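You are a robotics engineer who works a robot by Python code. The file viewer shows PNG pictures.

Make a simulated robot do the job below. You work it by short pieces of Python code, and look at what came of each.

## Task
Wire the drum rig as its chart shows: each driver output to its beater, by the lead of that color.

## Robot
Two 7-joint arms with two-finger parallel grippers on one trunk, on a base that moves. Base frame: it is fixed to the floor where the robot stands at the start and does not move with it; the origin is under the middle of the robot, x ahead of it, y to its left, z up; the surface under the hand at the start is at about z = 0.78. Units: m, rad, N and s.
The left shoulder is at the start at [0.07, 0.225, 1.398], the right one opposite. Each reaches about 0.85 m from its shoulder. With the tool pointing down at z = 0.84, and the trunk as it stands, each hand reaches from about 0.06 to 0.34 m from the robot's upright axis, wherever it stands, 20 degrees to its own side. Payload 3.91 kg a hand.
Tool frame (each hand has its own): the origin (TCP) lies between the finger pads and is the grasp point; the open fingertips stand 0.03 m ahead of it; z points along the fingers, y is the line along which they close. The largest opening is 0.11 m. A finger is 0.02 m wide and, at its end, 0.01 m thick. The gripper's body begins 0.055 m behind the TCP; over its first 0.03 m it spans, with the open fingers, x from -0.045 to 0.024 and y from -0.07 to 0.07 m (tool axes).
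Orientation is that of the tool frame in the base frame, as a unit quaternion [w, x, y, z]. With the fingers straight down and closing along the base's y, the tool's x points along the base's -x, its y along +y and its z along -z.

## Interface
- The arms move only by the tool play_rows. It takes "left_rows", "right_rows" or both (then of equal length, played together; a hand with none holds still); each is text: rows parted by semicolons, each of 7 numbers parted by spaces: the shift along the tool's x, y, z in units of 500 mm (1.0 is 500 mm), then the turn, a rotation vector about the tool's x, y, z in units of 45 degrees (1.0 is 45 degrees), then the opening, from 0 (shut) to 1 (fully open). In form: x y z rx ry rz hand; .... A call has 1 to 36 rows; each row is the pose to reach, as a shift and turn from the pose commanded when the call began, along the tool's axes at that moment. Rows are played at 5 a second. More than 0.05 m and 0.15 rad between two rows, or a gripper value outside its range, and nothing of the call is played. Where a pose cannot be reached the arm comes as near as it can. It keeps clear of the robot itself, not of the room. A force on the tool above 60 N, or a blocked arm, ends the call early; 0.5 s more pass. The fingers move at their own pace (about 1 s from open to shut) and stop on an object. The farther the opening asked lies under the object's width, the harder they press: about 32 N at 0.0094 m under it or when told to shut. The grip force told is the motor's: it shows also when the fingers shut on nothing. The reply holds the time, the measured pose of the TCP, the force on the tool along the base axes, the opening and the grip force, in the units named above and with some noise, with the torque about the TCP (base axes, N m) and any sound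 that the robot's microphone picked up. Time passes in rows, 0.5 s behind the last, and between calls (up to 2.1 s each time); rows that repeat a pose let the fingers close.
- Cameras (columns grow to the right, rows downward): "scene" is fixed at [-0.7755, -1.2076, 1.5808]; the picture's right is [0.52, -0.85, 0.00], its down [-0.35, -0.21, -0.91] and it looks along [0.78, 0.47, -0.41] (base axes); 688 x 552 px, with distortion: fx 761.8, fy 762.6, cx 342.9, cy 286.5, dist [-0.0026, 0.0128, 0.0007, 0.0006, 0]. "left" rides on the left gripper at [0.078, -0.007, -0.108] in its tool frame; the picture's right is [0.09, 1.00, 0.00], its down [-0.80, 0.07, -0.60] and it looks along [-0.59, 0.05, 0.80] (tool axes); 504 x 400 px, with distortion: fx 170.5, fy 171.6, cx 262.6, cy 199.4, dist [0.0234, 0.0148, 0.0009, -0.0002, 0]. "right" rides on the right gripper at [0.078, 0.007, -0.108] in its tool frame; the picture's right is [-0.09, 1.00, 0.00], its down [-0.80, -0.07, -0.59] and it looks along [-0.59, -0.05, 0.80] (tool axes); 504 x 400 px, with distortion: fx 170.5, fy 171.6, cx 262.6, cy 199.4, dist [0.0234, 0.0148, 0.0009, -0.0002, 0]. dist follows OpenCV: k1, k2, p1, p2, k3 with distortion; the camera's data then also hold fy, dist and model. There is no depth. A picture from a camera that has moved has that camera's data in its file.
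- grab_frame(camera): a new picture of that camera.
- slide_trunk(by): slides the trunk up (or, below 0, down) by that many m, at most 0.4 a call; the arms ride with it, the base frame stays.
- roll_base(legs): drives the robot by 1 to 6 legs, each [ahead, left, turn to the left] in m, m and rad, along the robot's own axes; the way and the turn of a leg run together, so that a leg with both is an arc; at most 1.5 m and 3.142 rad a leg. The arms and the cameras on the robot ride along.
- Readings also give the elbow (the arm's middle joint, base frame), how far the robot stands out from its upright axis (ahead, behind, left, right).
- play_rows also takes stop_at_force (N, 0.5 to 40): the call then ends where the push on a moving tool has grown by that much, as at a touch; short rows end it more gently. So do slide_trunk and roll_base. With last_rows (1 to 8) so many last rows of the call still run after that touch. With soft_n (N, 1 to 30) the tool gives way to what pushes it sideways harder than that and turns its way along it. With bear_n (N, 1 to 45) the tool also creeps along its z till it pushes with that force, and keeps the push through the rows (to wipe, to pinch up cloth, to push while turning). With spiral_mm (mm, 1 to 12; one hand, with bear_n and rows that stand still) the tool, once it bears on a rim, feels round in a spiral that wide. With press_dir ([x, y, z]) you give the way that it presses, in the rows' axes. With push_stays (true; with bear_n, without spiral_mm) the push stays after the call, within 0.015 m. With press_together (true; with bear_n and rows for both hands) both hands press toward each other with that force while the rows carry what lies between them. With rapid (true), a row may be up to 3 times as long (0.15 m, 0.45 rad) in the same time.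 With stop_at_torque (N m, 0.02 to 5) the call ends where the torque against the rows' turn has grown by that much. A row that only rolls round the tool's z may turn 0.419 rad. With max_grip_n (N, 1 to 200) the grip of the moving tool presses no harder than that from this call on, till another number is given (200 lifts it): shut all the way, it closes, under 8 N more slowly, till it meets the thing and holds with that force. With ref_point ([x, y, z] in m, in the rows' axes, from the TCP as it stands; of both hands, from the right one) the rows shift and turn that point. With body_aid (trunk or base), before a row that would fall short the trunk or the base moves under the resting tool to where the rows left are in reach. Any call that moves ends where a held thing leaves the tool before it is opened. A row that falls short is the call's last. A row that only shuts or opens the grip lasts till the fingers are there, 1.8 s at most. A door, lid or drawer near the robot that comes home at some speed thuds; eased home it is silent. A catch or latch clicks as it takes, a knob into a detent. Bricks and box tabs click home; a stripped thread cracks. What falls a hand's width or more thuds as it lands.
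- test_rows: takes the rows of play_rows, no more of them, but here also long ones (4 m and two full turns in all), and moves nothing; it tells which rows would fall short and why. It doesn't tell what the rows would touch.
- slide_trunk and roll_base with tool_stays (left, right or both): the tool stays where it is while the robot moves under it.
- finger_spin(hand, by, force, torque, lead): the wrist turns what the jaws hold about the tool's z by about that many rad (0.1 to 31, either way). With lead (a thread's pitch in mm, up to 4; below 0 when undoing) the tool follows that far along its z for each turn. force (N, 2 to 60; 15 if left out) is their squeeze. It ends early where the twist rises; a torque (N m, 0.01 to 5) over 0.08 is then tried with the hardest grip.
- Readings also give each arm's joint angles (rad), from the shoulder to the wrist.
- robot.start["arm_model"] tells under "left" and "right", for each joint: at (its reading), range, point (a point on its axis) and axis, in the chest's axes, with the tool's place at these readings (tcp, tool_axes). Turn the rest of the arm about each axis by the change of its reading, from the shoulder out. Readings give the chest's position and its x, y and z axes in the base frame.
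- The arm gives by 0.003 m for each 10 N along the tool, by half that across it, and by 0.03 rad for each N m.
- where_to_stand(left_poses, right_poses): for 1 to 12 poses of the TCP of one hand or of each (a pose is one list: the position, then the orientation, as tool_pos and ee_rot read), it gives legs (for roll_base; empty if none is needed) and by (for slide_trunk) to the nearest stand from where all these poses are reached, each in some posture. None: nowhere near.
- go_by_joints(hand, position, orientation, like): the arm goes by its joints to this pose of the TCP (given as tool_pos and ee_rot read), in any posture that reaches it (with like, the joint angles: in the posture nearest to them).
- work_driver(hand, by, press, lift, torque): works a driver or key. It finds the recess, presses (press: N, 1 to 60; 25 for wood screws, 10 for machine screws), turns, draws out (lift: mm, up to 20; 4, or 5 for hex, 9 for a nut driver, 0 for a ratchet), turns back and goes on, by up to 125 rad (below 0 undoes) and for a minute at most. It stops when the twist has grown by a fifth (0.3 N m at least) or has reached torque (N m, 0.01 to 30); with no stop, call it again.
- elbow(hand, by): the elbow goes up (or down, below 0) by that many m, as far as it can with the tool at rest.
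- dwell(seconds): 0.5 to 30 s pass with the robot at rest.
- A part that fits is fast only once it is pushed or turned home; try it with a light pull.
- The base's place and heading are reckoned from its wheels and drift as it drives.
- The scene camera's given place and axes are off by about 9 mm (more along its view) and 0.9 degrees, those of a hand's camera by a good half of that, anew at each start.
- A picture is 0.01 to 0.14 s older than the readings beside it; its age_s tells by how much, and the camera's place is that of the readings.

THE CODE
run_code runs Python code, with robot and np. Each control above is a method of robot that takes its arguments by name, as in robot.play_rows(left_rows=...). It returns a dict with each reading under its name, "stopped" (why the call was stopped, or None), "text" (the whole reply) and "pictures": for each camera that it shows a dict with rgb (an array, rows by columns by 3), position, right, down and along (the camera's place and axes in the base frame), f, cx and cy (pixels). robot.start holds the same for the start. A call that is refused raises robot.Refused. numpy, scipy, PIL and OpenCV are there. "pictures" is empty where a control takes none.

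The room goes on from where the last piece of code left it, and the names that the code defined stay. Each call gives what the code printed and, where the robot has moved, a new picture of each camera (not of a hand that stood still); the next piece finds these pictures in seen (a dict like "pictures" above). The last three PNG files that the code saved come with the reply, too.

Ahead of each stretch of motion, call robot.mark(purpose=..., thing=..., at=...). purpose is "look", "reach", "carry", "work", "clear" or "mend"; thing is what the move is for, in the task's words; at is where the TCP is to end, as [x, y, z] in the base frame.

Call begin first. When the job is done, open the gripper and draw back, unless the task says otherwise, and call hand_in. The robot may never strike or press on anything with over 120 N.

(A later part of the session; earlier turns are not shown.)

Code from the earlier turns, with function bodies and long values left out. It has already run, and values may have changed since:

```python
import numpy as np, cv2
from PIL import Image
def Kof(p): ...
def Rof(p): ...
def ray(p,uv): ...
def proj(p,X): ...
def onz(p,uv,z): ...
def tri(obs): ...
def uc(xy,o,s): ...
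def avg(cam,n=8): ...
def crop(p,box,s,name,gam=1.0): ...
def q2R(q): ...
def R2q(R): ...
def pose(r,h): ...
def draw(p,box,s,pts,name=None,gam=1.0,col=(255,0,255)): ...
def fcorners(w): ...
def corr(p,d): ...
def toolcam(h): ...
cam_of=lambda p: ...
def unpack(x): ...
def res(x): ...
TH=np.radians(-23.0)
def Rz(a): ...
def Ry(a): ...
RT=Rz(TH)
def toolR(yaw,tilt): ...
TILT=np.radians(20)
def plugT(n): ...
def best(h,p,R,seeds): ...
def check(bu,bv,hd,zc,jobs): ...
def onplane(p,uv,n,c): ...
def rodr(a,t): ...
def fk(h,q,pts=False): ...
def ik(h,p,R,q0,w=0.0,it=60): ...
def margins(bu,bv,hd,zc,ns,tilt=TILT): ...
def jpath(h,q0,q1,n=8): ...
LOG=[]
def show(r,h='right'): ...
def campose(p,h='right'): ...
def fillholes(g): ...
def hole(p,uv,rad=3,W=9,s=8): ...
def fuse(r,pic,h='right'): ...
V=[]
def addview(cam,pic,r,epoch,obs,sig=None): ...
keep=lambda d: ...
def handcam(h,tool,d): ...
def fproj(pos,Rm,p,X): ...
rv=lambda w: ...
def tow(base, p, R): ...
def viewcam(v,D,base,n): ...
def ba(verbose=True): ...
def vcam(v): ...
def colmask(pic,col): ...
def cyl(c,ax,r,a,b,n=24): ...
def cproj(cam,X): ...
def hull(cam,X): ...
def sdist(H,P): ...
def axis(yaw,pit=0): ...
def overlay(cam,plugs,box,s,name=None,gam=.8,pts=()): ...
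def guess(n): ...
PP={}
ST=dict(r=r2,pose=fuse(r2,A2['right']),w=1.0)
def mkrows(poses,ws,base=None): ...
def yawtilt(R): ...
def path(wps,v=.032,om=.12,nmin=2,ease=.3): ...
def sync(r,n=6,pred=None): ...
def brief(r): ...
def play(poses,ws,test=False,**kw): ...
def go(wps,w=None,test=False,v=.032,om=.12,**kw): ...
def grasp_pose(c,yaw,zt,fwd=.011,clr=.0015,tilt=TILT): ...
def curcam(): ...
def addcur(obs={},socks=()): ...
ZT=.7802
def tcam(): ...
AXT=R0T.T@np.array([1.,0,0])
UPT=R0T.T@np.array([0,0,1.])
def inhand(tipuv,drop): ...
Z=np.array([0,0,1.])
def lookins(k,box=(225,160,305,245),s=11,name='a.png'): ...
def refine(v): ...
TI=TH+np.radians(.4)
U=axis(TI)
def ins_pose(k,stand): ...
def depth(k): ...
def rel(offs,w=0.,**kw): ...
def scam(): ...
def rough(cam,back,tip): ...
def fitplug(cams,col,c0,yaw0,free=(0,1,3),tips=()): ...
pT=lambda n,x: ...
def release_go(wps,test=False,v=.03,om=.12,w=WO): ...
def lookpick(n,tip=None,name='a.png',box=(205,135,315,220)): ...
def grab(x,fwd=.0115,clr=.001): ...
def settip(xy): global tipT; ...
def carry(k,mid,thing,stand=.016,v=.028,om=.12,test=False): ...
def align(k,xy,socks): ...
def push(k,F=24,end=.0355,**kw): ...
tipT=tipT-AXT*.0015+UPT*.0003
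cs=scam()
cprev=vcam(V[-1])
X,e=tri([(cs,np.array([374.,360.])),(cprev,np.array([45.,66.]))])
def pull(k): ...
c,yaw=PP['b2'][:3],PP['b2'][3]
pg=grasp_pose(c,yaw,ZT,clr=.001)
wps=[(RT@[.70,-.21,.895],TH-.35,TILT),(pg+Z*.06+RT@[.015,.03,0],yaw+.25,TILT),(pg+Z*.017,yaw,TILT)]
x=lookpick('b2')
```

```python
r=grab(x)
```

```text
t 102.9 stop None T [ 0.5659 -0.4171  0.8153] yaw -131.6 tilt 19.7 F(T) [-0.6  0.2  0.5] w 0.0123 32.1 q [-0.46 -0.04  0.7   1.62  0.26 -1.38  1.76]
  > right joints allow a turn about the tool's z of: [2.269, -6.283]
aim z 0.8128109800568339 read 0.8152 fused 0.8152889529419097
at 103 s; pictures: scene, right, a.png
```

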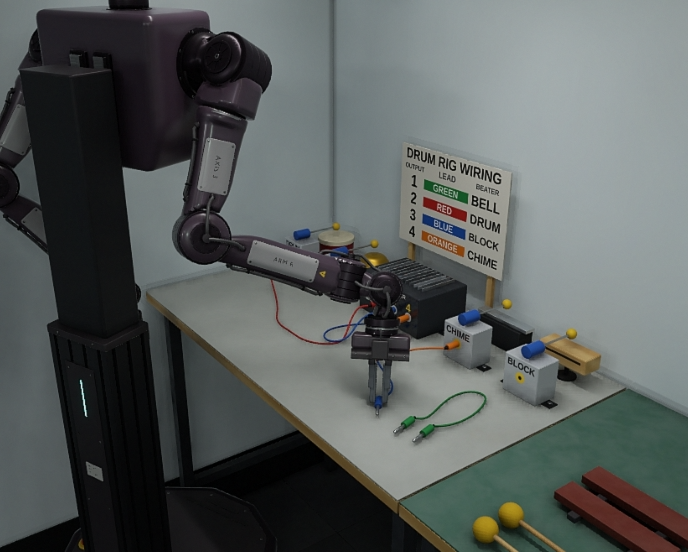

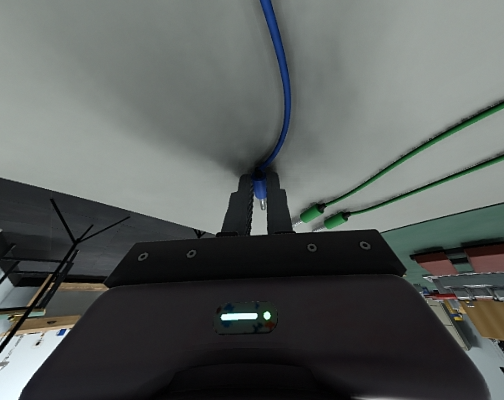

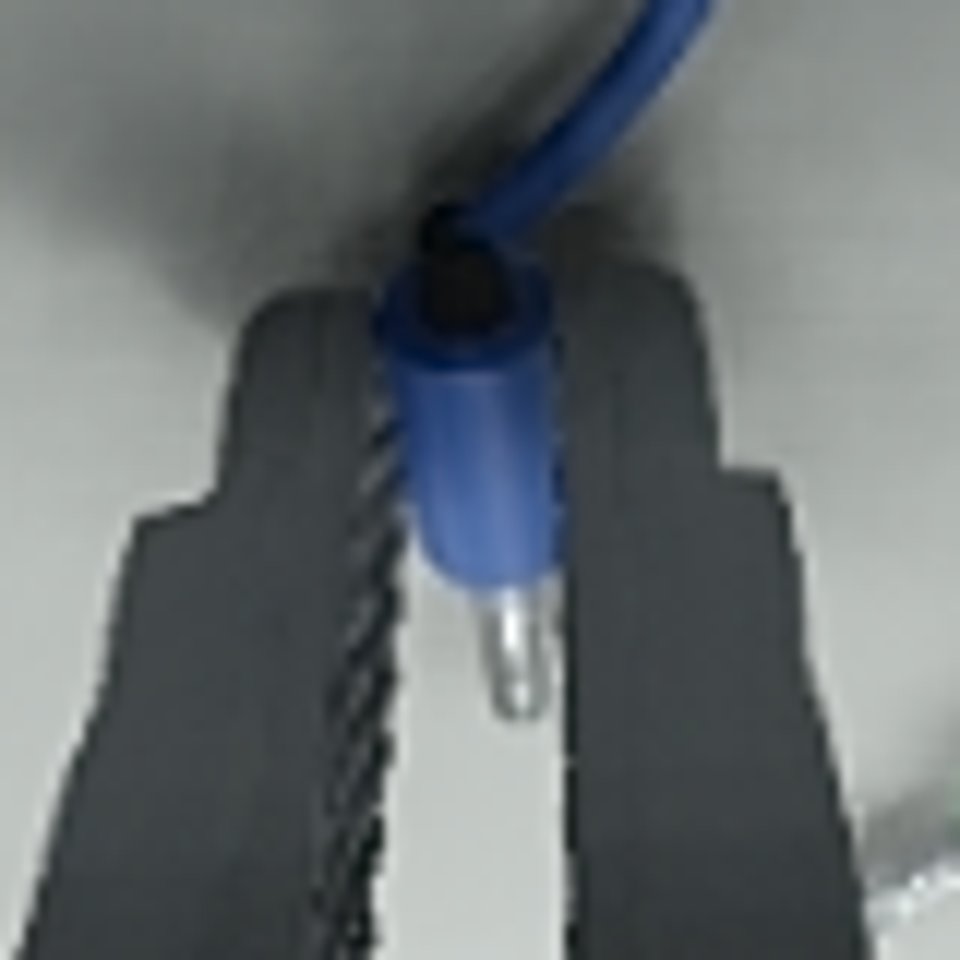

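```python
for r_,pic,ps in LOG:
    p,R=fk('right',r_['right_joint angles']);ch=np.array(r_['chest position']);ca=np.array(r_['chest axes']).T
    print(r_['time_s'],'read z %.4f cam z %.4f'%(r_['right_tool_pos'][2],campose(pic)[0][2]),'fk %.4f chest %.4f'%(p[2]+1.3978,ch[2]),'full %.4f'%((ca@p+ch)[2]),ca[2,:2],r_['trunk travel left (down, up)'])
```

```text
11.5 read z 0.8271 cam z 0.8280 fk 0.8296 chest 1.3978 full 0.8291 [-0.0014 -0.0001] [-0.893, 0.047]
13.9 read z 0.8120 cam z 0.8128 fk 0.8137 chest 1.3978 full 0.8132 [-0.0013 -0.0001] [-0.893, 0.047]
15.2 read z 0.8115 cam z 0.8129 fk 0.8141 chest 1.3978 full 0.8136 [-0.0014 -0.0002] [-0.893, 0.047]
19.0 read z 0.8507 cam z 0.8512 fk 0.8528 chest 1.3972 full 0.8516 [-0.0007  0.001 ] [-0.893, 0.047]
21.8 read z 0.8491 cam z 0.8500 fk 0.8518 chest 1.3967 full 0.8504 [0.     0.0008] [-0.892, 0.048]
25.7 read z 0.8507 cam z 0.8497 fk 0.8526 chest 1.3967 full 0.8516 [0.0007 0.0006] [-0.892, 0.048]
27.2 read z 0.8504 cam z 0.8511 fk 0.8533 chest 1.3969 full 0.8517 [-0.0008  0.0011] [-0.892, 0.048]
28.1 read z 0.8502 cam z 0.8517 fk 0.8540 chest 1.3977 full 0.8525 [-0.0019  0.0016] [-0.892, 0.048]
31.2 read z 0.8279 cam z 0.8294 fk 0.8312 chest 1.3976 full 0.8305 [-0.0009  0.0006] [-0.892, 0.048]
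33.1 read z 0.8126 cam z 0.8142 fk 0.8160 chest 1.3975 full 0.8152 [-0.0009  0.0006] [-0.892, 0.048]
37.1 read z 0.8517 cam z 0.8536 fk 0.8571 chest 1.3963 full 0.8546 [-0.0005  0.0015] [-0.892, 0.048]
40.9 read z 0.8504 cam z 0.8520 fk 0.8560 chest 1.3966 full 0.8537 [-0.0005  0.0016] [-0.892, 0.048]
42.5 read z 0.8514 cam z 0.8529 fk 0.8546 chest 1.3968 full 0.8537 [0.0014 0.0006] [-0.892, 0.048]
43.4 read z 0.8512 cam z 0.8524 fk 0.8563 chest 1.3974 full 0.8545 [-0.0007  0.0021] [-0.892, 0.048]
43.9 read z 0.8511 cam z 0.8526 fk 0.8565 chest 1.3967 full 0.8536 [-0.0013  0.0026] [-0.892, 0.048]
49.8 read z 0.8281 cam z 0.8300 fk 0.8324 chest 1.3960 full 0.8299 [-0.0011  0.0011] [-0.892, 0.048]
51.4 read z 0.8117 cam z 0.8135 fk 0.8158 chest 1.3960 full 0.8132 [-0.0012  0.0011] [-0.892, 0.048]
55.7 read z 0.8536 cam z 0.8544 fk 0.8559 chest 1.3972 full 0.8548 [-0.0009  0.0006] [-0.892, 0.048]
59.4 read z 0.8505 cam z 0.8513 fk 0.8531 chest 1.3963 full 0.8519 [0.0006 0.    ] [-0.892, 0.048]
60.2 read z 0.8503 cam z 0.8510 fk 0.8546 chest 1.3950 full 0.8508 [-0.0019  0.0009] [-0.892, 0.048]
65.2 read z 0.8281 cam z 0.8299 fk 0.8321 chest 1.3965 full 0.8301 [-0.001   0.0011] [-0.892, 0.048]
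66.8 read z 0.8138 cam z 0.8155 fk 0.8178 chest 1.3965 full 0.8159 [-0.0009  0.001 ] [-0.892, 0.048]
73.0 read z 0.8527 cam z 0.8537 fk 0.8562 chest 1.3963 full 0.8536 [-0.002  -0.0011] [-0.892, 0.048]
76.6 read z 0.8520 cam z 0.8514 fk 0.8543 chest 1.3975 full 0.8542 [ 0.0005 -0.0013] [-0.892, 0.048]
77.5 read z 0.8515 cam z 0.8516 fk 0.8561 chest 1.3963 full 0.8526 [-0.0035 -0.0006] [-0.892, 0.048]
84.4 read z 0.8325 cam z 0.8334 fk 0.8346 chest 1.3969 full 0.8335 [-0.0001  0.0004] [-0.892, 0.048]
86.2 read z 0.8114 cam z 0.8124 fk 0.8145 chest 1.3969 full 0.8134 [-0.0002  0.0004] [-0.892, 0.048]
91.3 read z 0.8500 cam z 0.8507 fk 0.8538 chest 1.3965 full 0.8520 [-0.0008  0.0007] [-0.892, 0.048]
95.0 read z 0.8499 cam z 0.8506 fk 0.8527 chest 1.3973 full 0.8526 [ 0.0009 -0.0001] [-0.892, 0.048]
95.7 read z 0.8494 cam z 0.8510 fk 0.8543 chest 1.3950 full 0.8501 [-0.0022  0.0014] [-0.892, 0.048]
101.3 read z 0.8273 cam z 0.8290 fk 0.8317 chest 1.3961 full 0.8296 [-0.0003  0.0008] [-0.892, 0.048]
102.9 read z 0.8152 cam z 0.8158 fk 0.8177 chest 1.3973 full 0.8169 [-0.0003  0.0006] [-0.892, 0.048]
at 103 s; pictures: none, as the robot has not moved
```

```python
ST['zg']=.8152;settip((521,719));y=ST['yaw']
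mid=[(RT@[.572,-.42,.85],y+.1,TILT),(RT@[.63,-.50,.868],TH-1.1,TILT),(RT@[.695,-.555,.86],TI-.1,TILT)]
carry('BLOCK',mid,'',test=True,om=.13)
r=carry('BLOCK',mid,'blue lead to the BLOCK beater',om=.13)
```

```text
tip in hand [ 0.0596 -0.0005 -0.0289]
22 rows every row is in reach
t 108.4 stop None T [ 0.722  -0.5631  0.8535] yaw 0.6 tilt 20.1 F(T) [ 0.2 -0.1  0.2] w 0.0123 32.6 q [-0.42  0.62  0.92  0.98 -0.96 -0.48  0.43]
  > right joints allow a turn about the tool's z of: [6.109, -4.887]
tip - socket (T) [-0.0171 -0.0006  0.    ] socket px [264.2 215. ]
at 108 s; pictures: scene, right, a.png
```

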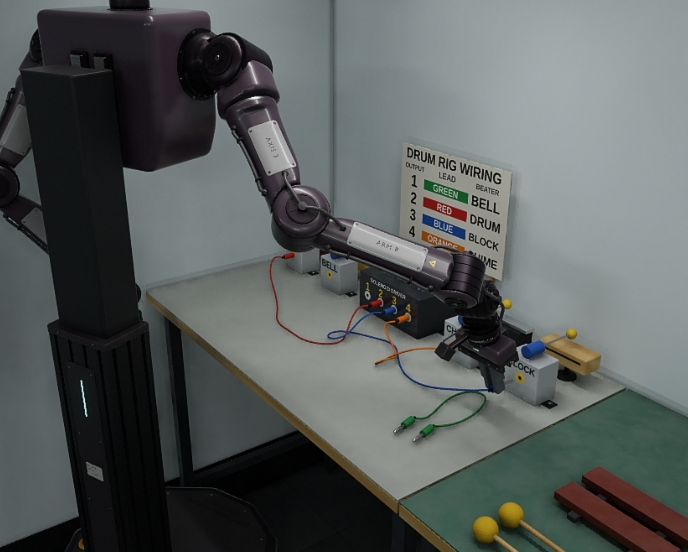

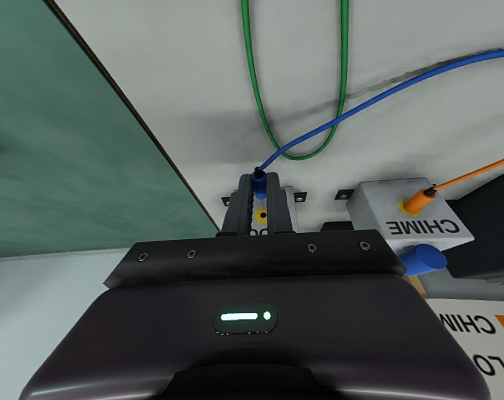

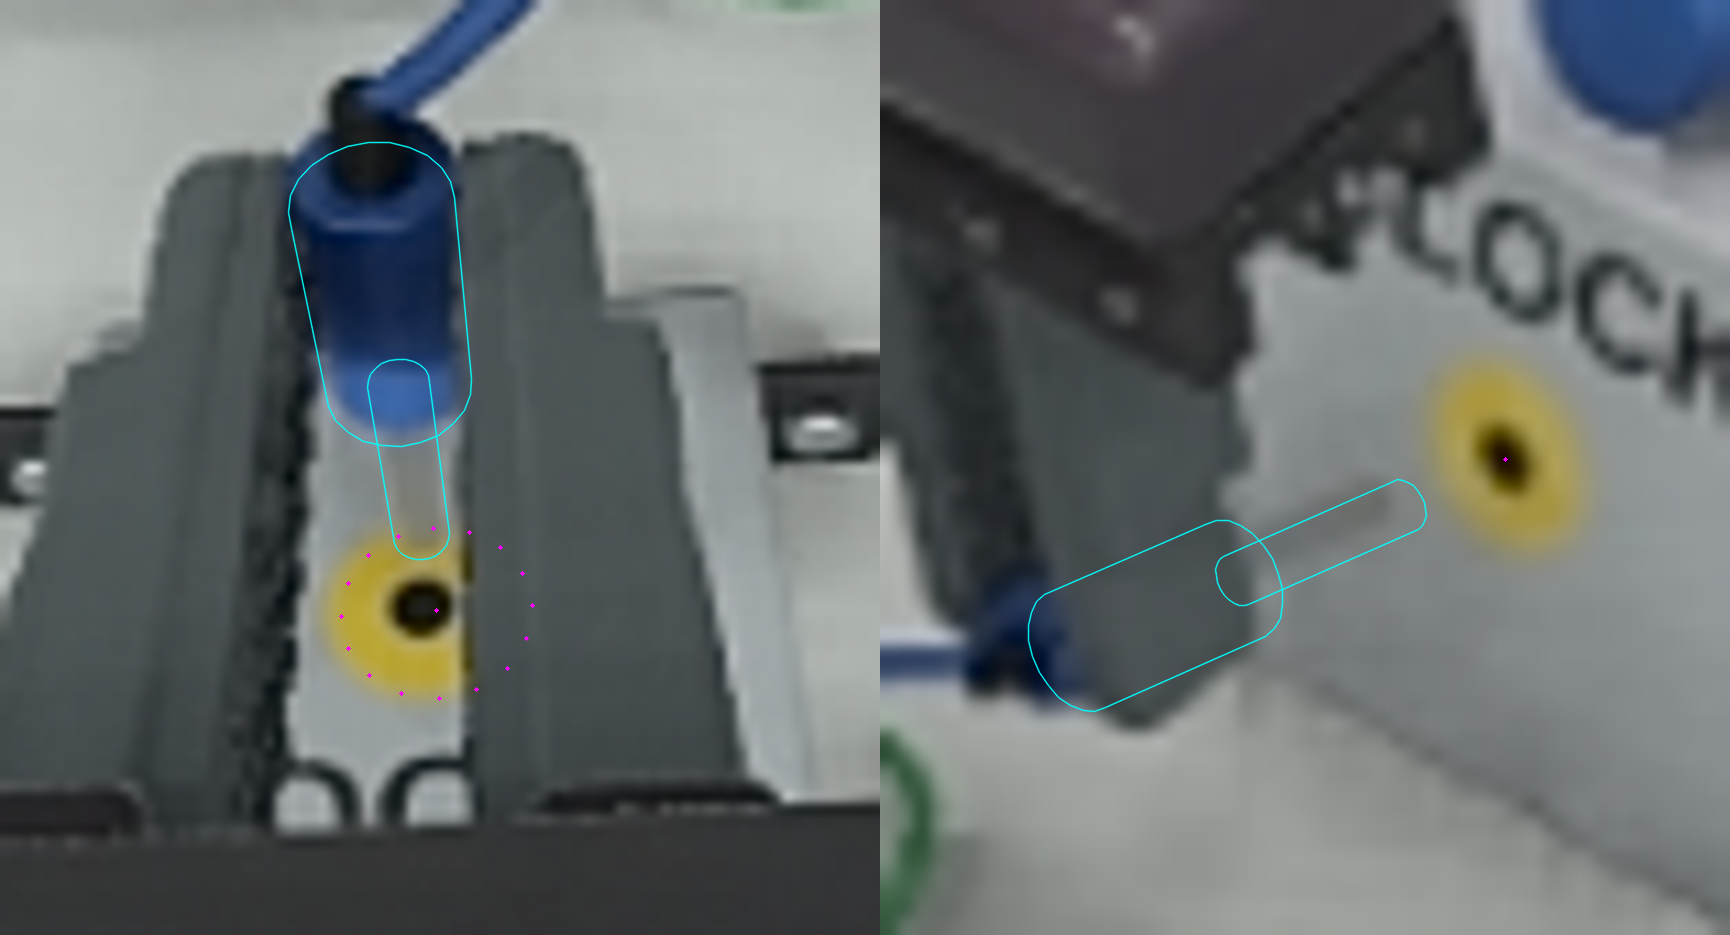

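```python
tipT=tipT-AXT*.003+UPT*.0008
align('BLOCK',(421,607),[])
ST['thing']='blue plug into the BLOCK socket';r=push('BLOCK')
```

```text
resid [0.14 0.04] n [ 0.4  0.6  0.2  0.1 -0.2  0.4] socket [ 0.7988 -0.5632  0.8245] offset [-0.02    0.0011  0.0011]
t 112.2 stop None T [ 0.7715 -0.5641  0.8526] yaw 0.2 tilt 19.1 F(T) [-9.3  1.4  1.4] w 0.0123 31.7 q [-0.23  0.73  0.8   0.76 -0.92 -0.51  0.39]
  > right joints allow a turn about the tool's z of: [5.934, -4.712]
  > heard: snap
depth [ 0.0289 -0.0013 -0.0009]
tip - socket (T) [ 0.0289 -0.0011 -0.0009] socket px [261.5 193.2]
at 112 s; pictures: scene, right, a.png
```

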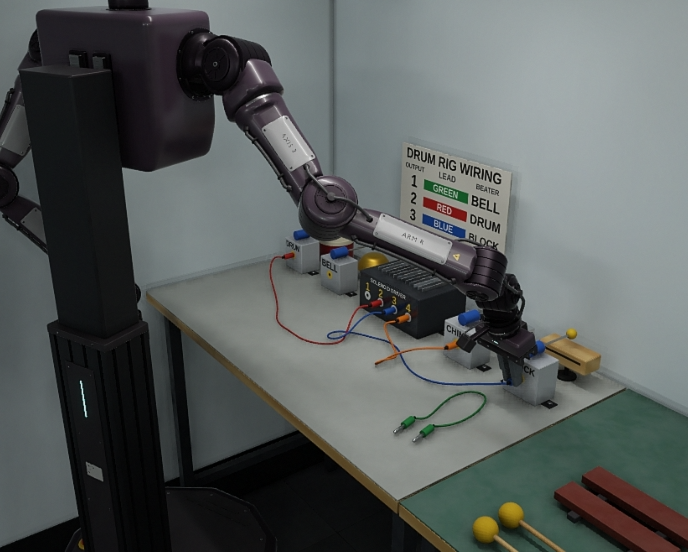

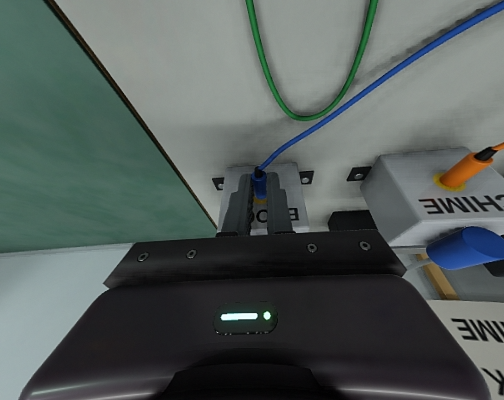

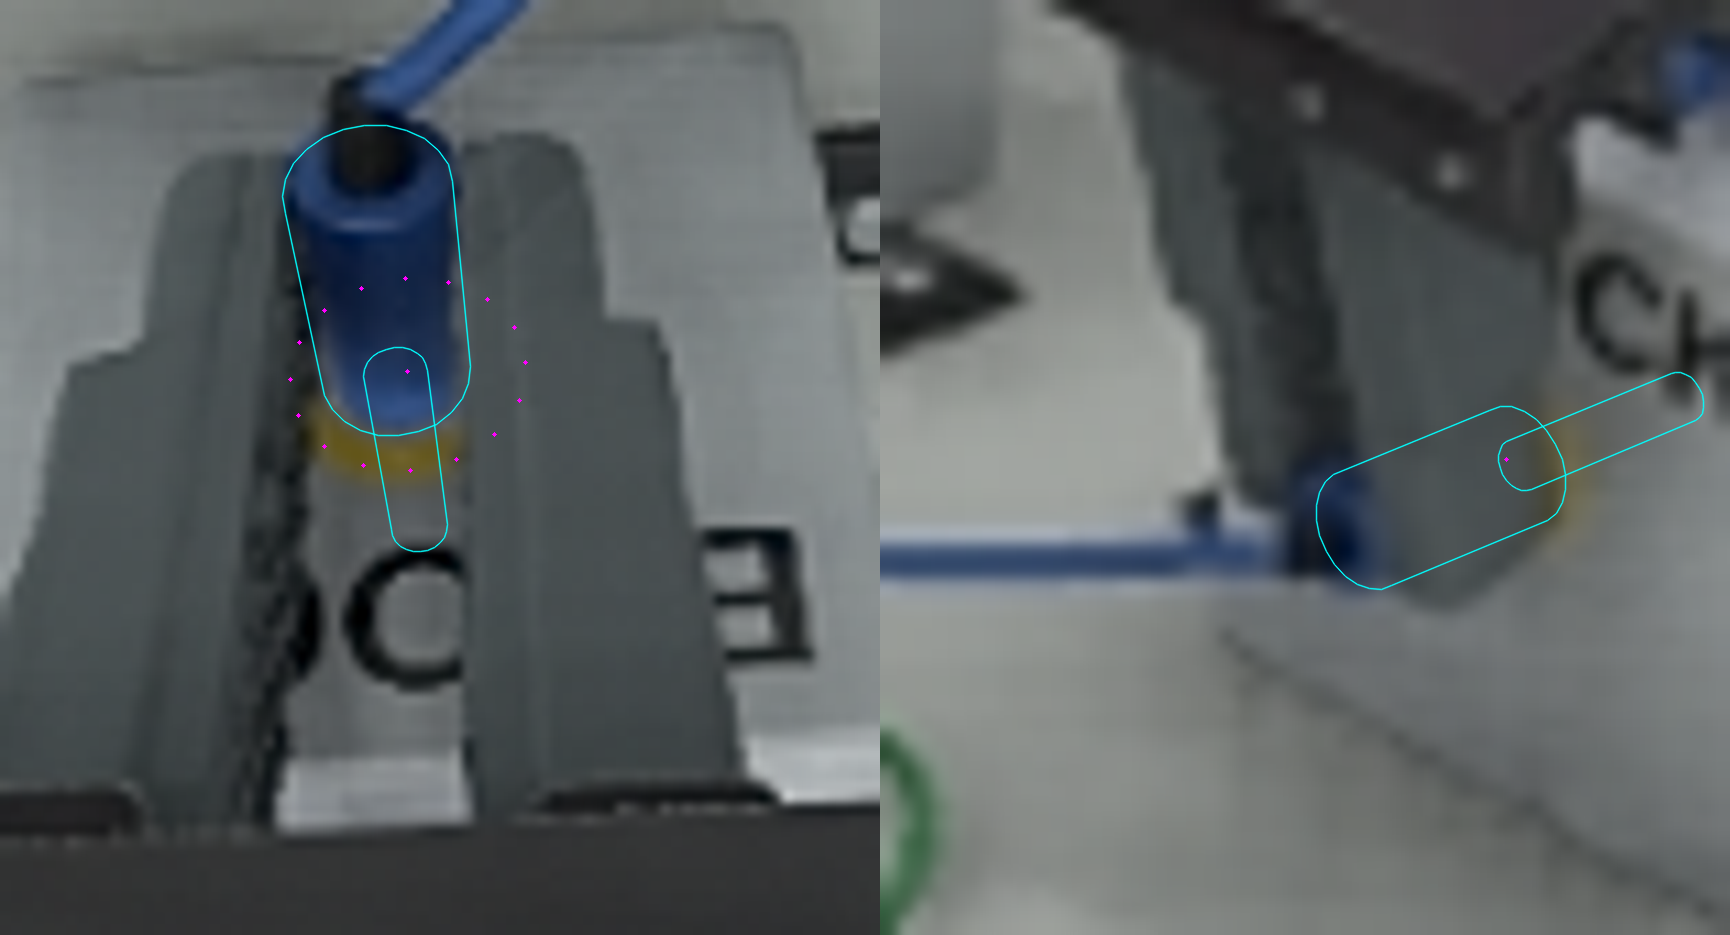

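```python
ok=pull('BLOCK')
cs=scam()
for n,bk,tp in(('g1',(722,862),(594,956)),('g2',(855,918),(728,1013))):
    c,yaw=rough(cs,uc(bk,(310,295),7),uc(tp,(310,295),7));PP[n]=fitplug([cs],'g',c,yaw,tips=[(cs,uc(tp,(310,295),7))]*3);pT(n,PP[n])
gp=[(735,858),(780,864),(830,850),(900,780),(970,725),(1050,690),(1130,677),(1200,692),(1232,735),(1210,790),(1140,845),(1050,890),(960,914),(868,913)]
W=np.array([onz(cs,uc(u,(310,295),7),ZT+.002) for u in gp]);print('green length',np.linalg.norm(np.diff(W,axis=0),axis=1).sum())
def topview(cam,name,z=ZT+.003):
    vv,uu=np.meshgrid(np.arange(.36,-.67,-.0008),np.arange(.85,.39,-.0008));X=np.c_[uu.ravel(),vv.ravel(),np.full(uu.size,z)]@RT.T
    m=cproj(cam,X).reshape(*uu.shape,2).astype(np.float32);im=cv2.remap(np.clip(cam['rgb'],0,255).astype(np.uint8),m[...,0],m[...,1],cv2.INTER_CUBIC)
    for v_ in np.arange(-.6,.31,.1):
        for u_ in np.arange(.5,.81,.1):
            p=(int((.36-v_)/.0008),int((.85-u_)/.0008));cv2.circle(im,p,2,(255,255,0),-1);cv2.putText(im,'%.1f,%.1f'%(u_,v_),p,0,.35,(0,0,0))
    Image.fromarray(im).save(name)
topview(cs,'a.png')
```

```text
t 113.1 stop None T [ 0.7713 -0.5639  0.8531] yaw 0.1 tilt 20.0 F(T) [ 1.3 -1.7 -2.2] w 0.0123 31.7 q [-0.26  0.72  0.82  0.8  -0.92 -0.5   0.4 ]
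  > right joints allow a turn about the tool's z of: [5.934, -4.712]
pull 1.3 N, depth 0.0289 -> 0.0291
g1 [ 0.5606 -0.5122  0.7872] yaw 192.9 tip [ 0.5207 -0.5214  0.7872]
g2 [ 0.5722 -0.5527  0.7872] yaw 191.6 tip [ 0.532  -0.5609  0.7872]
green length 0.3597059823050331
at 113 s; pictures: scene, a.png
```

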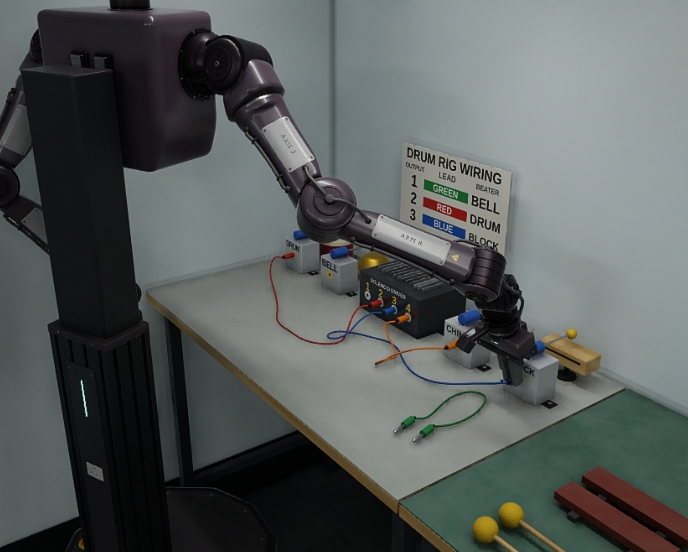

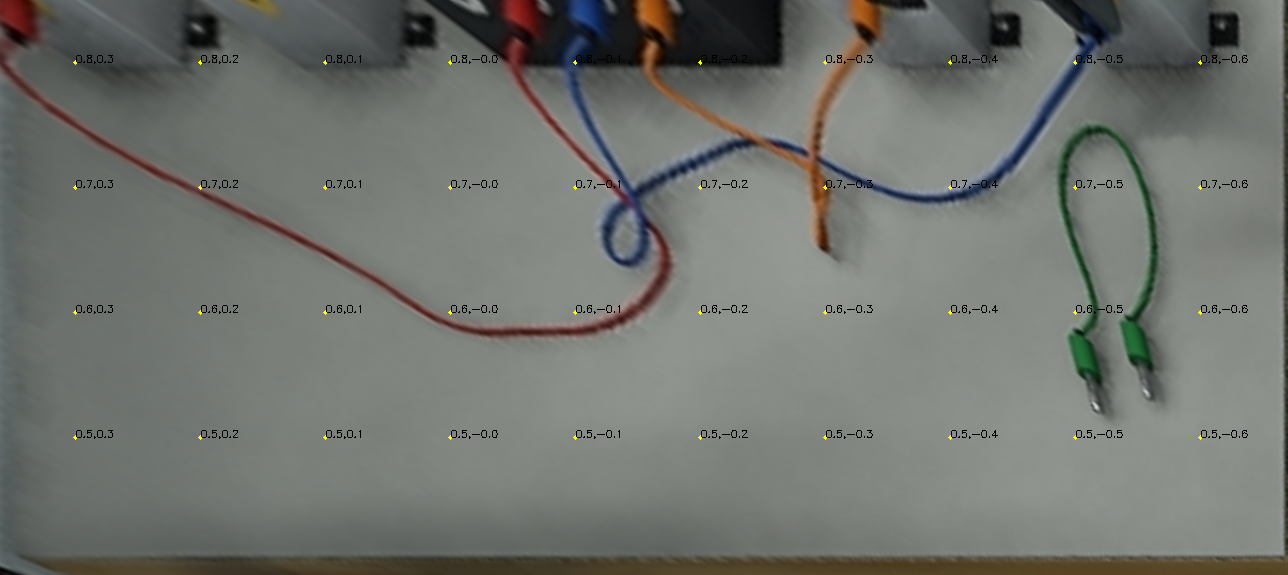

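```python
r=rel([(-.002,0,0)]*2);F=np.array(r['right_wrist_force'])@U;print(F,depth('BLOCK'))
for n in('g1','g2'): PP[n][3]=(PP[n][3]-TH+np.pi)%(2*np.pi)-np.pi+TH
c,yaw=PP['g2'][:3],PP['g2'][3];pg=grasp_pose(c,yaw,ZT,clr=.001);print(np.degrees(yaw-TH))
wps=[(RT@[.69,-.56,.895],TH-.35,TILT),(RT@[.61,-.555,.89],TH-1.7,TILT),(pg+Z*.045,yaw+.12,TILT),(pg+Z*.017,yaw,TILT)]
release_go(wps,test=True,om=.135)
```

```text
t 113.7 stop None T [ 0.7711 -0.5641  0.853 ] yaw 0.2 tilt 20.3 F(T) [ 3.9  1.1 -2.5] w 0.0123 31.4 q [-0.26  0.71  0.82  0.8  -0.92 -0.49  0.4 ]
  > right joints allow a turn about the tool's z of: [5.934, -4.712]
3.8849885297818254 [ 0.0291 -0.0013  0.0007]
-168.40313808243556
29 every row is in reach
at 114 s; pictures: scene
```

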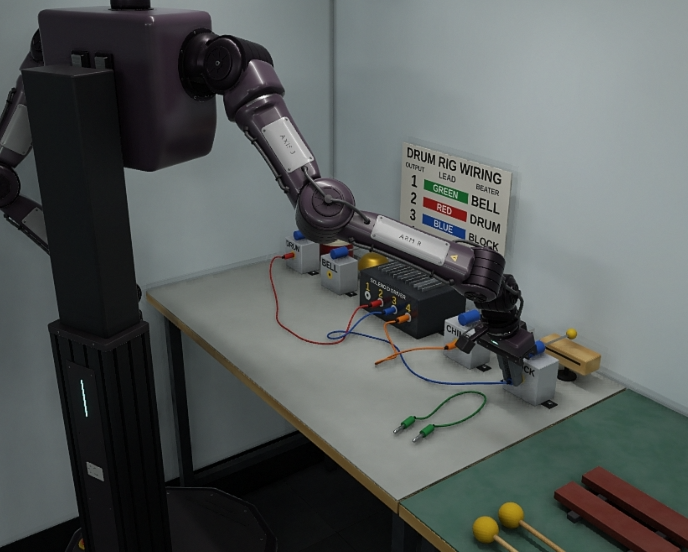

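```python
robot.mark(purpose='reach',thing='green lead, first plug',at=pg.tolist())
r=release_go(wps,om=.135,w=.028/.11);x=lookpick('g2')
```

```text
t 120.4 stop None T [ 0.5819 -0.5495  0.8306] yaw 191.4 tilt 20.4 F(T) [0.2 0.8 1.4] w 0.0284 0.1 q [-0.18  0.25  1.1   1.17  0.17 -1.53  2.05]
  > right joints allow a turn about the tool's z of: [3.142, -6.283]
g2 before [ 0.5722 -0.5527  0.7872] yaw -168.4 tip [ 0.532  -0.5609  0.7872]
g2 now [ 0.5697 -0.5531  0.7872] yaw -166.6 tip [ 0.5298 -0.5626  0.7872]
at 120 s; pictures: scene, right, a.png
```

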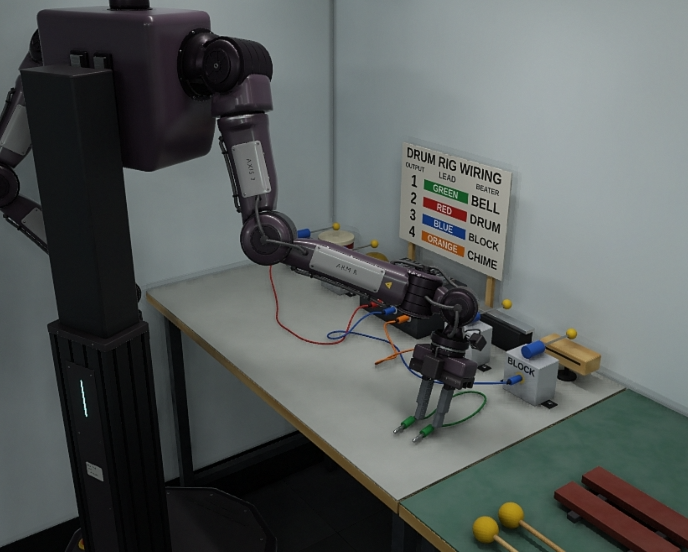

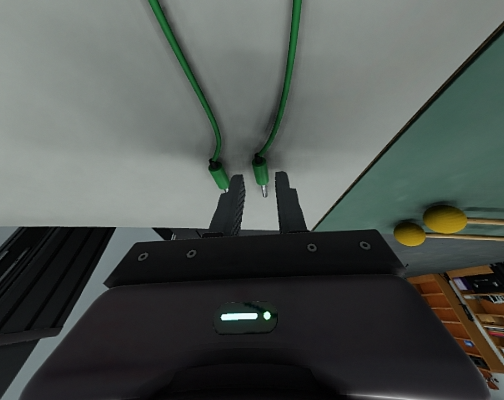

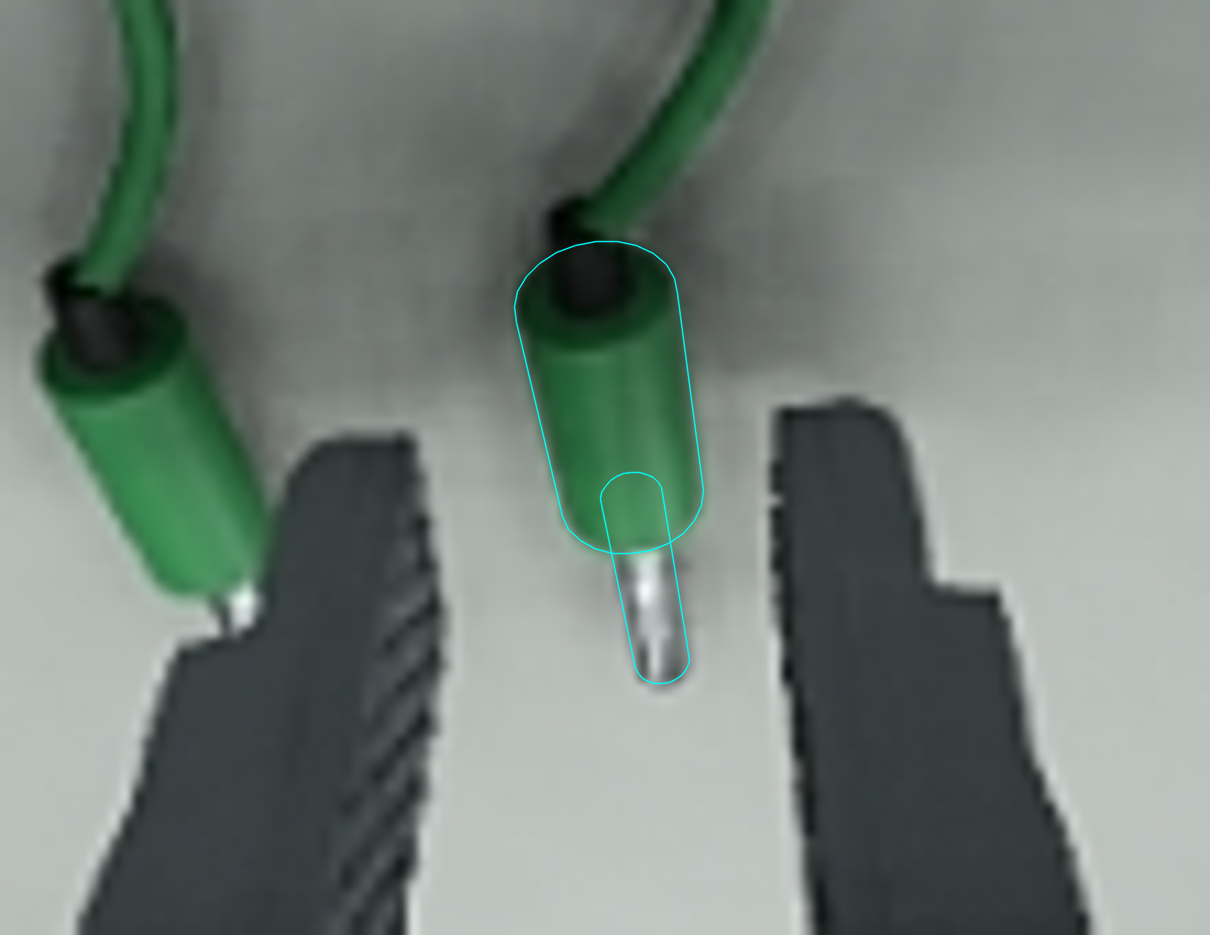

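```python
r=grab(x,clr=.0007)
```

```text
t 122.2 stop None T [ 0.5807 -0.5496  0.8124] yaw 193.4 tilt 20.0 F(T) [-0.4 -0.5  0.3] w 0.0126 32.1 q [-0.17  0.25  1.09  1.11  0.16 -1.46  2.04]
  > right joints allow a turn about the tool's z of: [3.142, -6.283]
aim z 0.812510980056834 read 0.8124 fused 0.8124431282274891
at 122 s; pictures: scene, right, a.png
```

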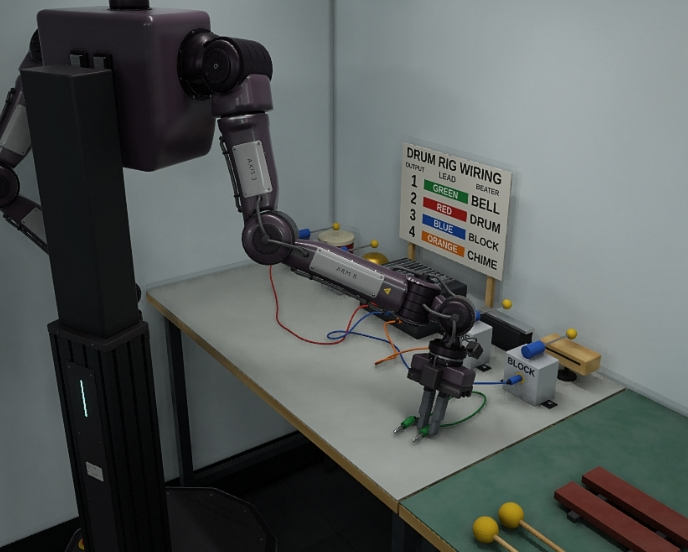

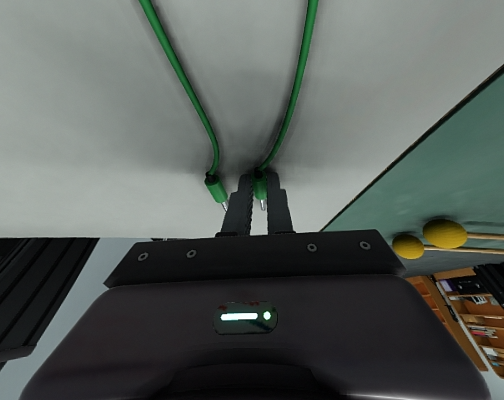

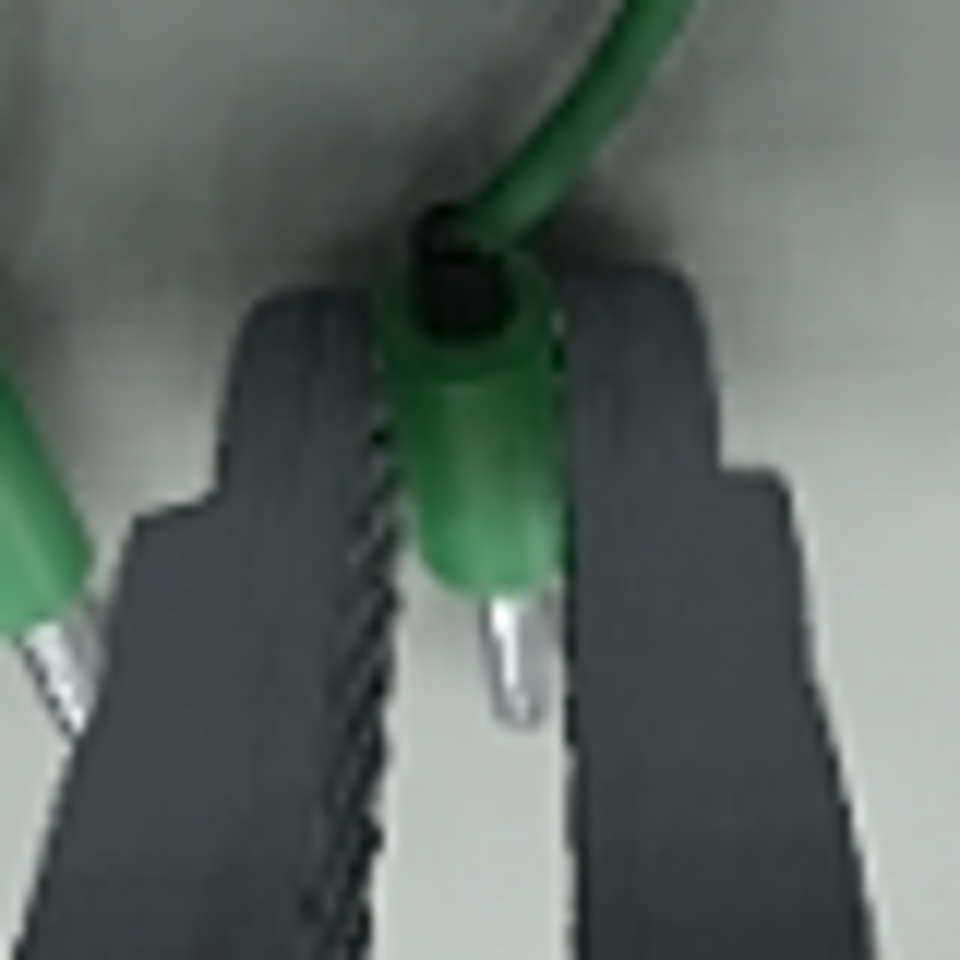

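```python
settip((520,727));tipT=tipT-AXT*.002+UPT*.0004;y=ST['yaw'];print(np.degrees(y-TH));d=np.radians
mid=[(RT@[.585,-.55,.86],y+.12,TILT),(RT@[.625,-.52,.91],TH-d(95),TILT),(RT@[.63,-.42,.915],TH-d(35),TILT),(RT@[.58,-.27,.89],TH-d(8),TILT),(RT@[.57,-.12,.875],TI,TILT)]
go(mid,0.,test=True,om=.135)
```

```text
tip in hand [ 0.0565 -0.0004 -0.0261]
-166.58615363413298
31 rows every row is in reach
at 122 s; pictures: scene
```

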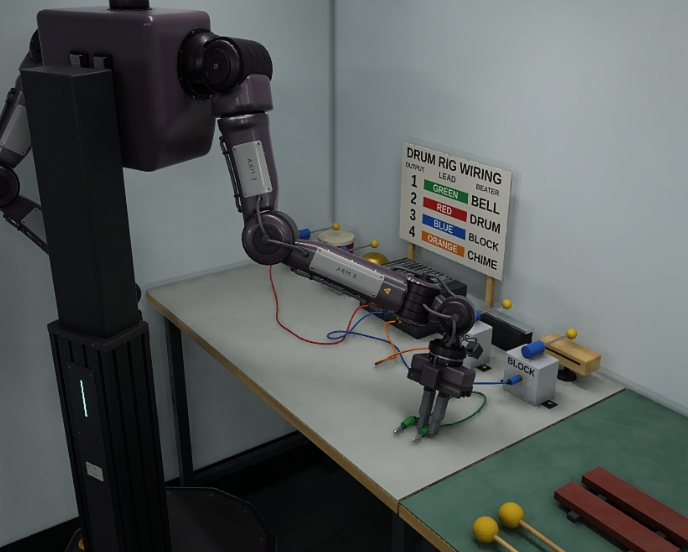

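```python
robot.mark(purpose='carry',thing='green lead to output 1',at=ins_pose('s1',.016).tolist())
r=go(mid,0.,om=.135);cs=scam();topview(cs,'a.png')
```

```text
t 129.4 stop None T [ 0.5689 -0.1219  0.8733] yaw 0.3 tilt 20.4 F(T) [0.2 0.3 0.2] w 0.0126 31.7 q [-0.88 -0.12 -0.12  2.11  0.43 -0.84 -0.03]
  > right joints allow a turn about the tool's z of: [0.0, -5.934]
at 129 s; pictures: scene, right, a.png
```

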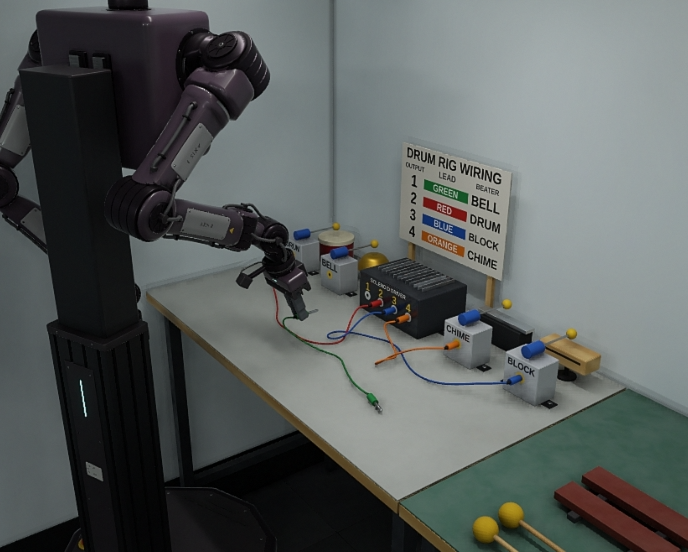

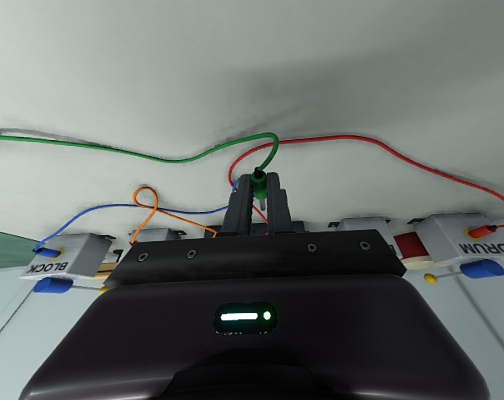

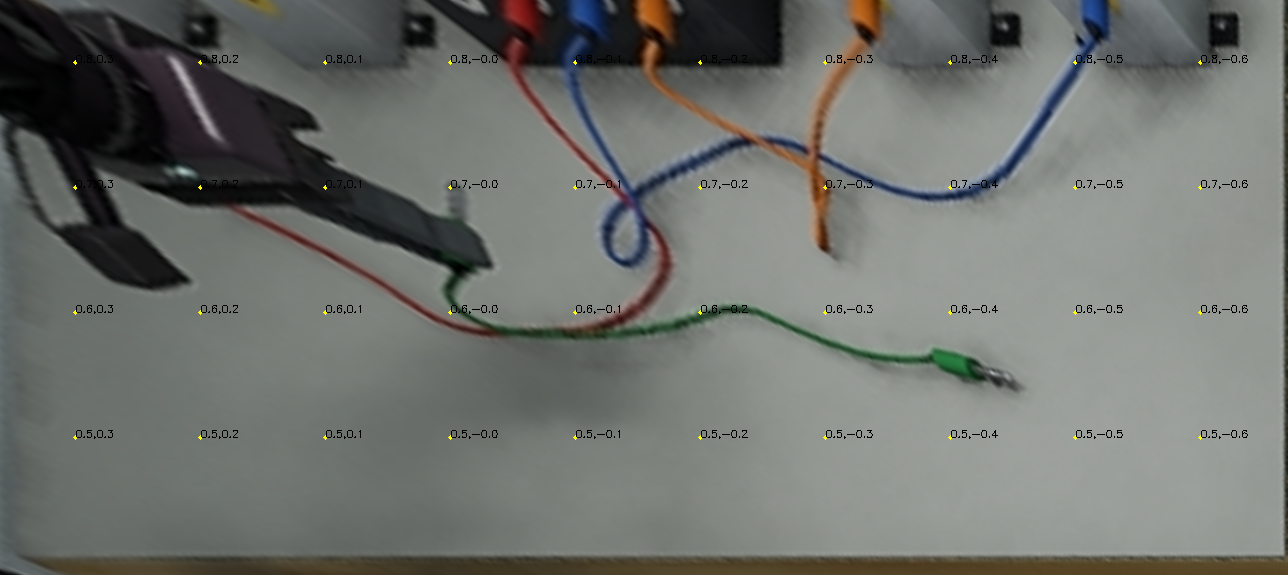

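```python
mid=[(RT@[.615,-.07,.87],TI,TILT),(RT@[.685,-.076,.858],TI,TILT)]
r=carry('s1',mid,'green lead to output 1',v=.022)
```

```text
t 132.9 stop None T [ 0.7259 -0.0771  0.8501] yaw 0.9 tilt 19.8 F(T) [-0.6  0.5  0.2] w 0.0126 32.3 q [-0.32 -0.13  0.    1.73  0.46 -1.03 -0.12]
  > right joints allow a turn about the tool's z of: [0.0, -5.934]
tip - socket (T) [-0.0174  0.002  -0.0009] socket px [261.9 216.2]
at 133 s; pictures: scene, right, a.png
```

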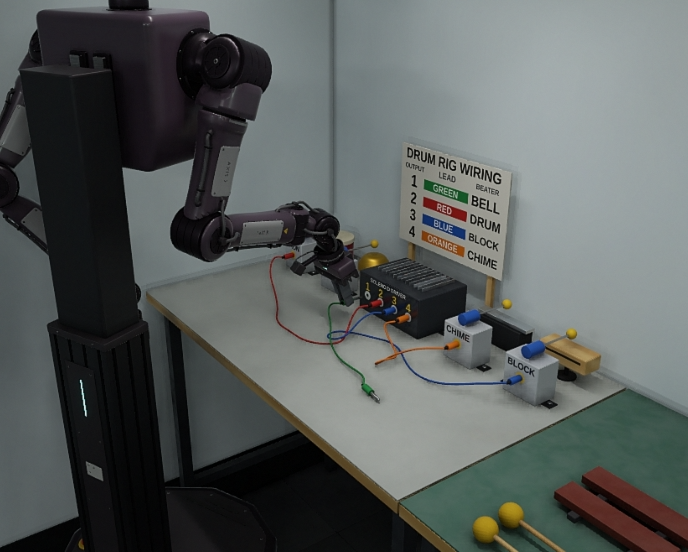

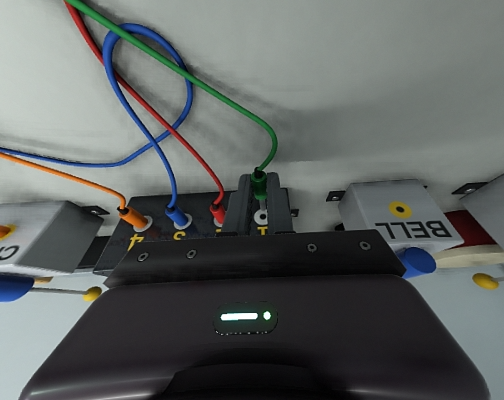

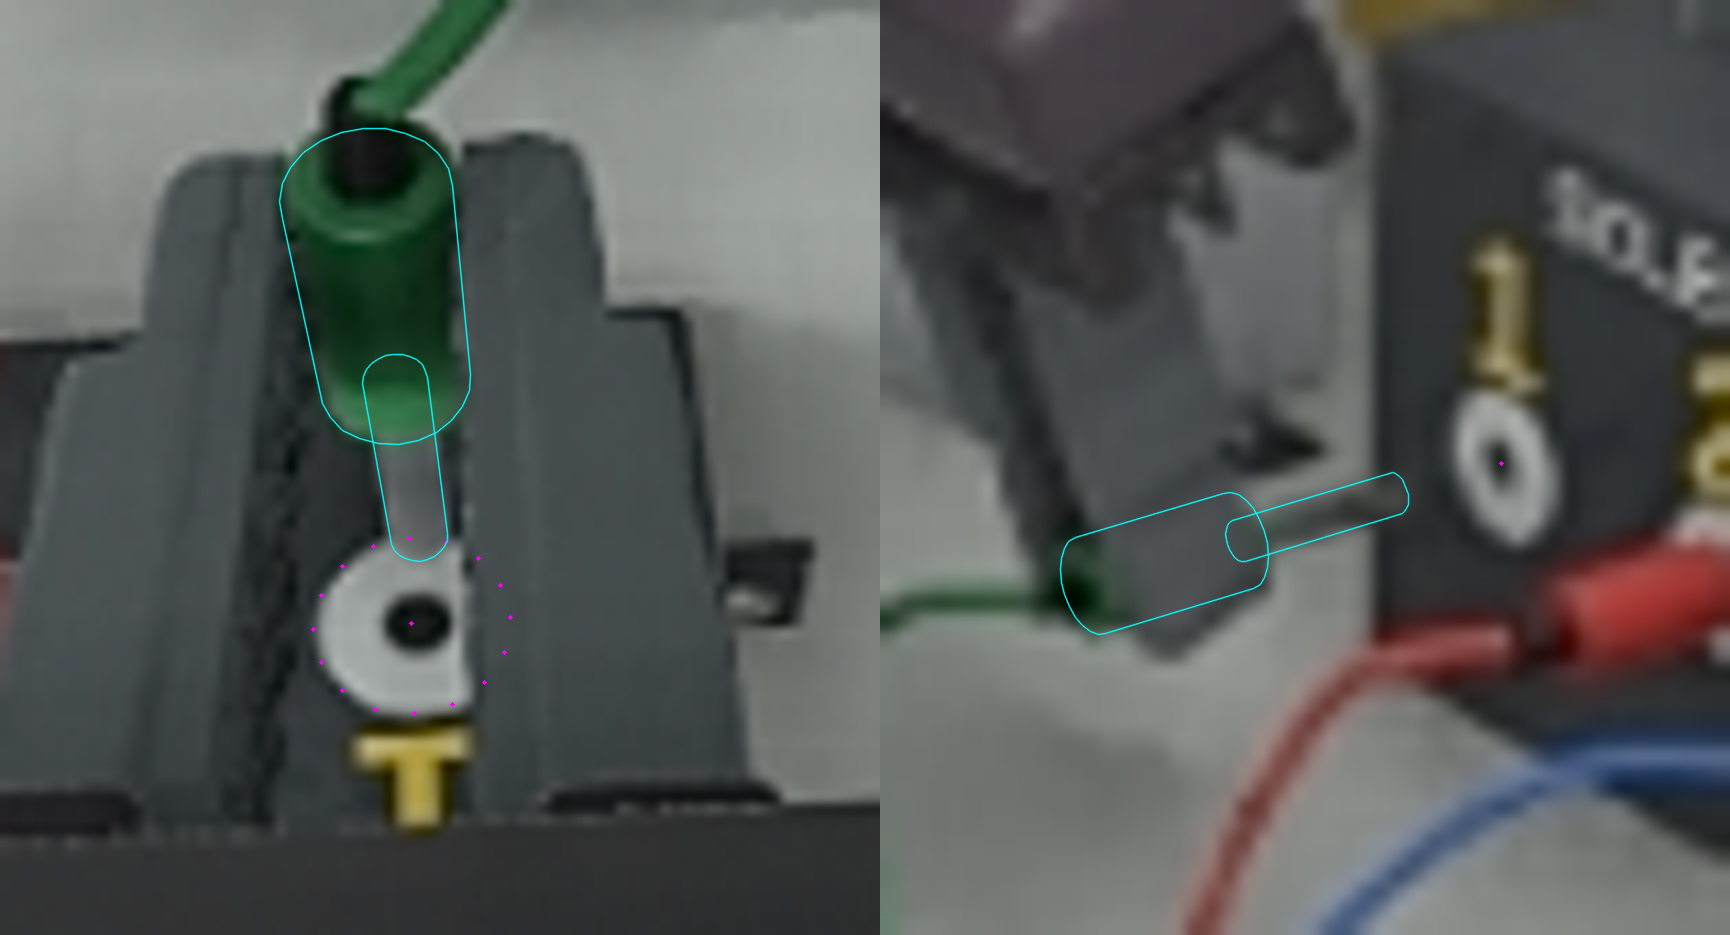

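```python
align('s1',(417,623),['BELL'])
ST['thing']='green plug into output 1';r=push('s1')
```

```text
BELL [ 1.55 -0.15] 
resid [ 0.04 -0.03] n [ 0.2 -0.7 -0.3 -0.3  0.2 -1. ] socket [ 0.7976 -0.0786  0.8251] offset [-0.0168  0.0014 -0.0012]
t 136.4 stop None T [ 0.7733 -0.0784  0.8514] yaw 0.3 tilt 18.9 F(T) [-11.8  -0.2  -1.7] w 0.0126 32.6 q [-0.16 -0.11  0.06  1.61  0.43 -1.09 -0.12]
  > right joints allow a turn about the tool's z of: [0.175, -5.934]
  > heard: snap
depth [ 0.0296 -0.0001 -0.0005]
tip - socket (T) [ 0.0296  0.0001 -0.0005] socket px [260.4 193.1]
at 136 s; pictures: scene, right, a.png
```

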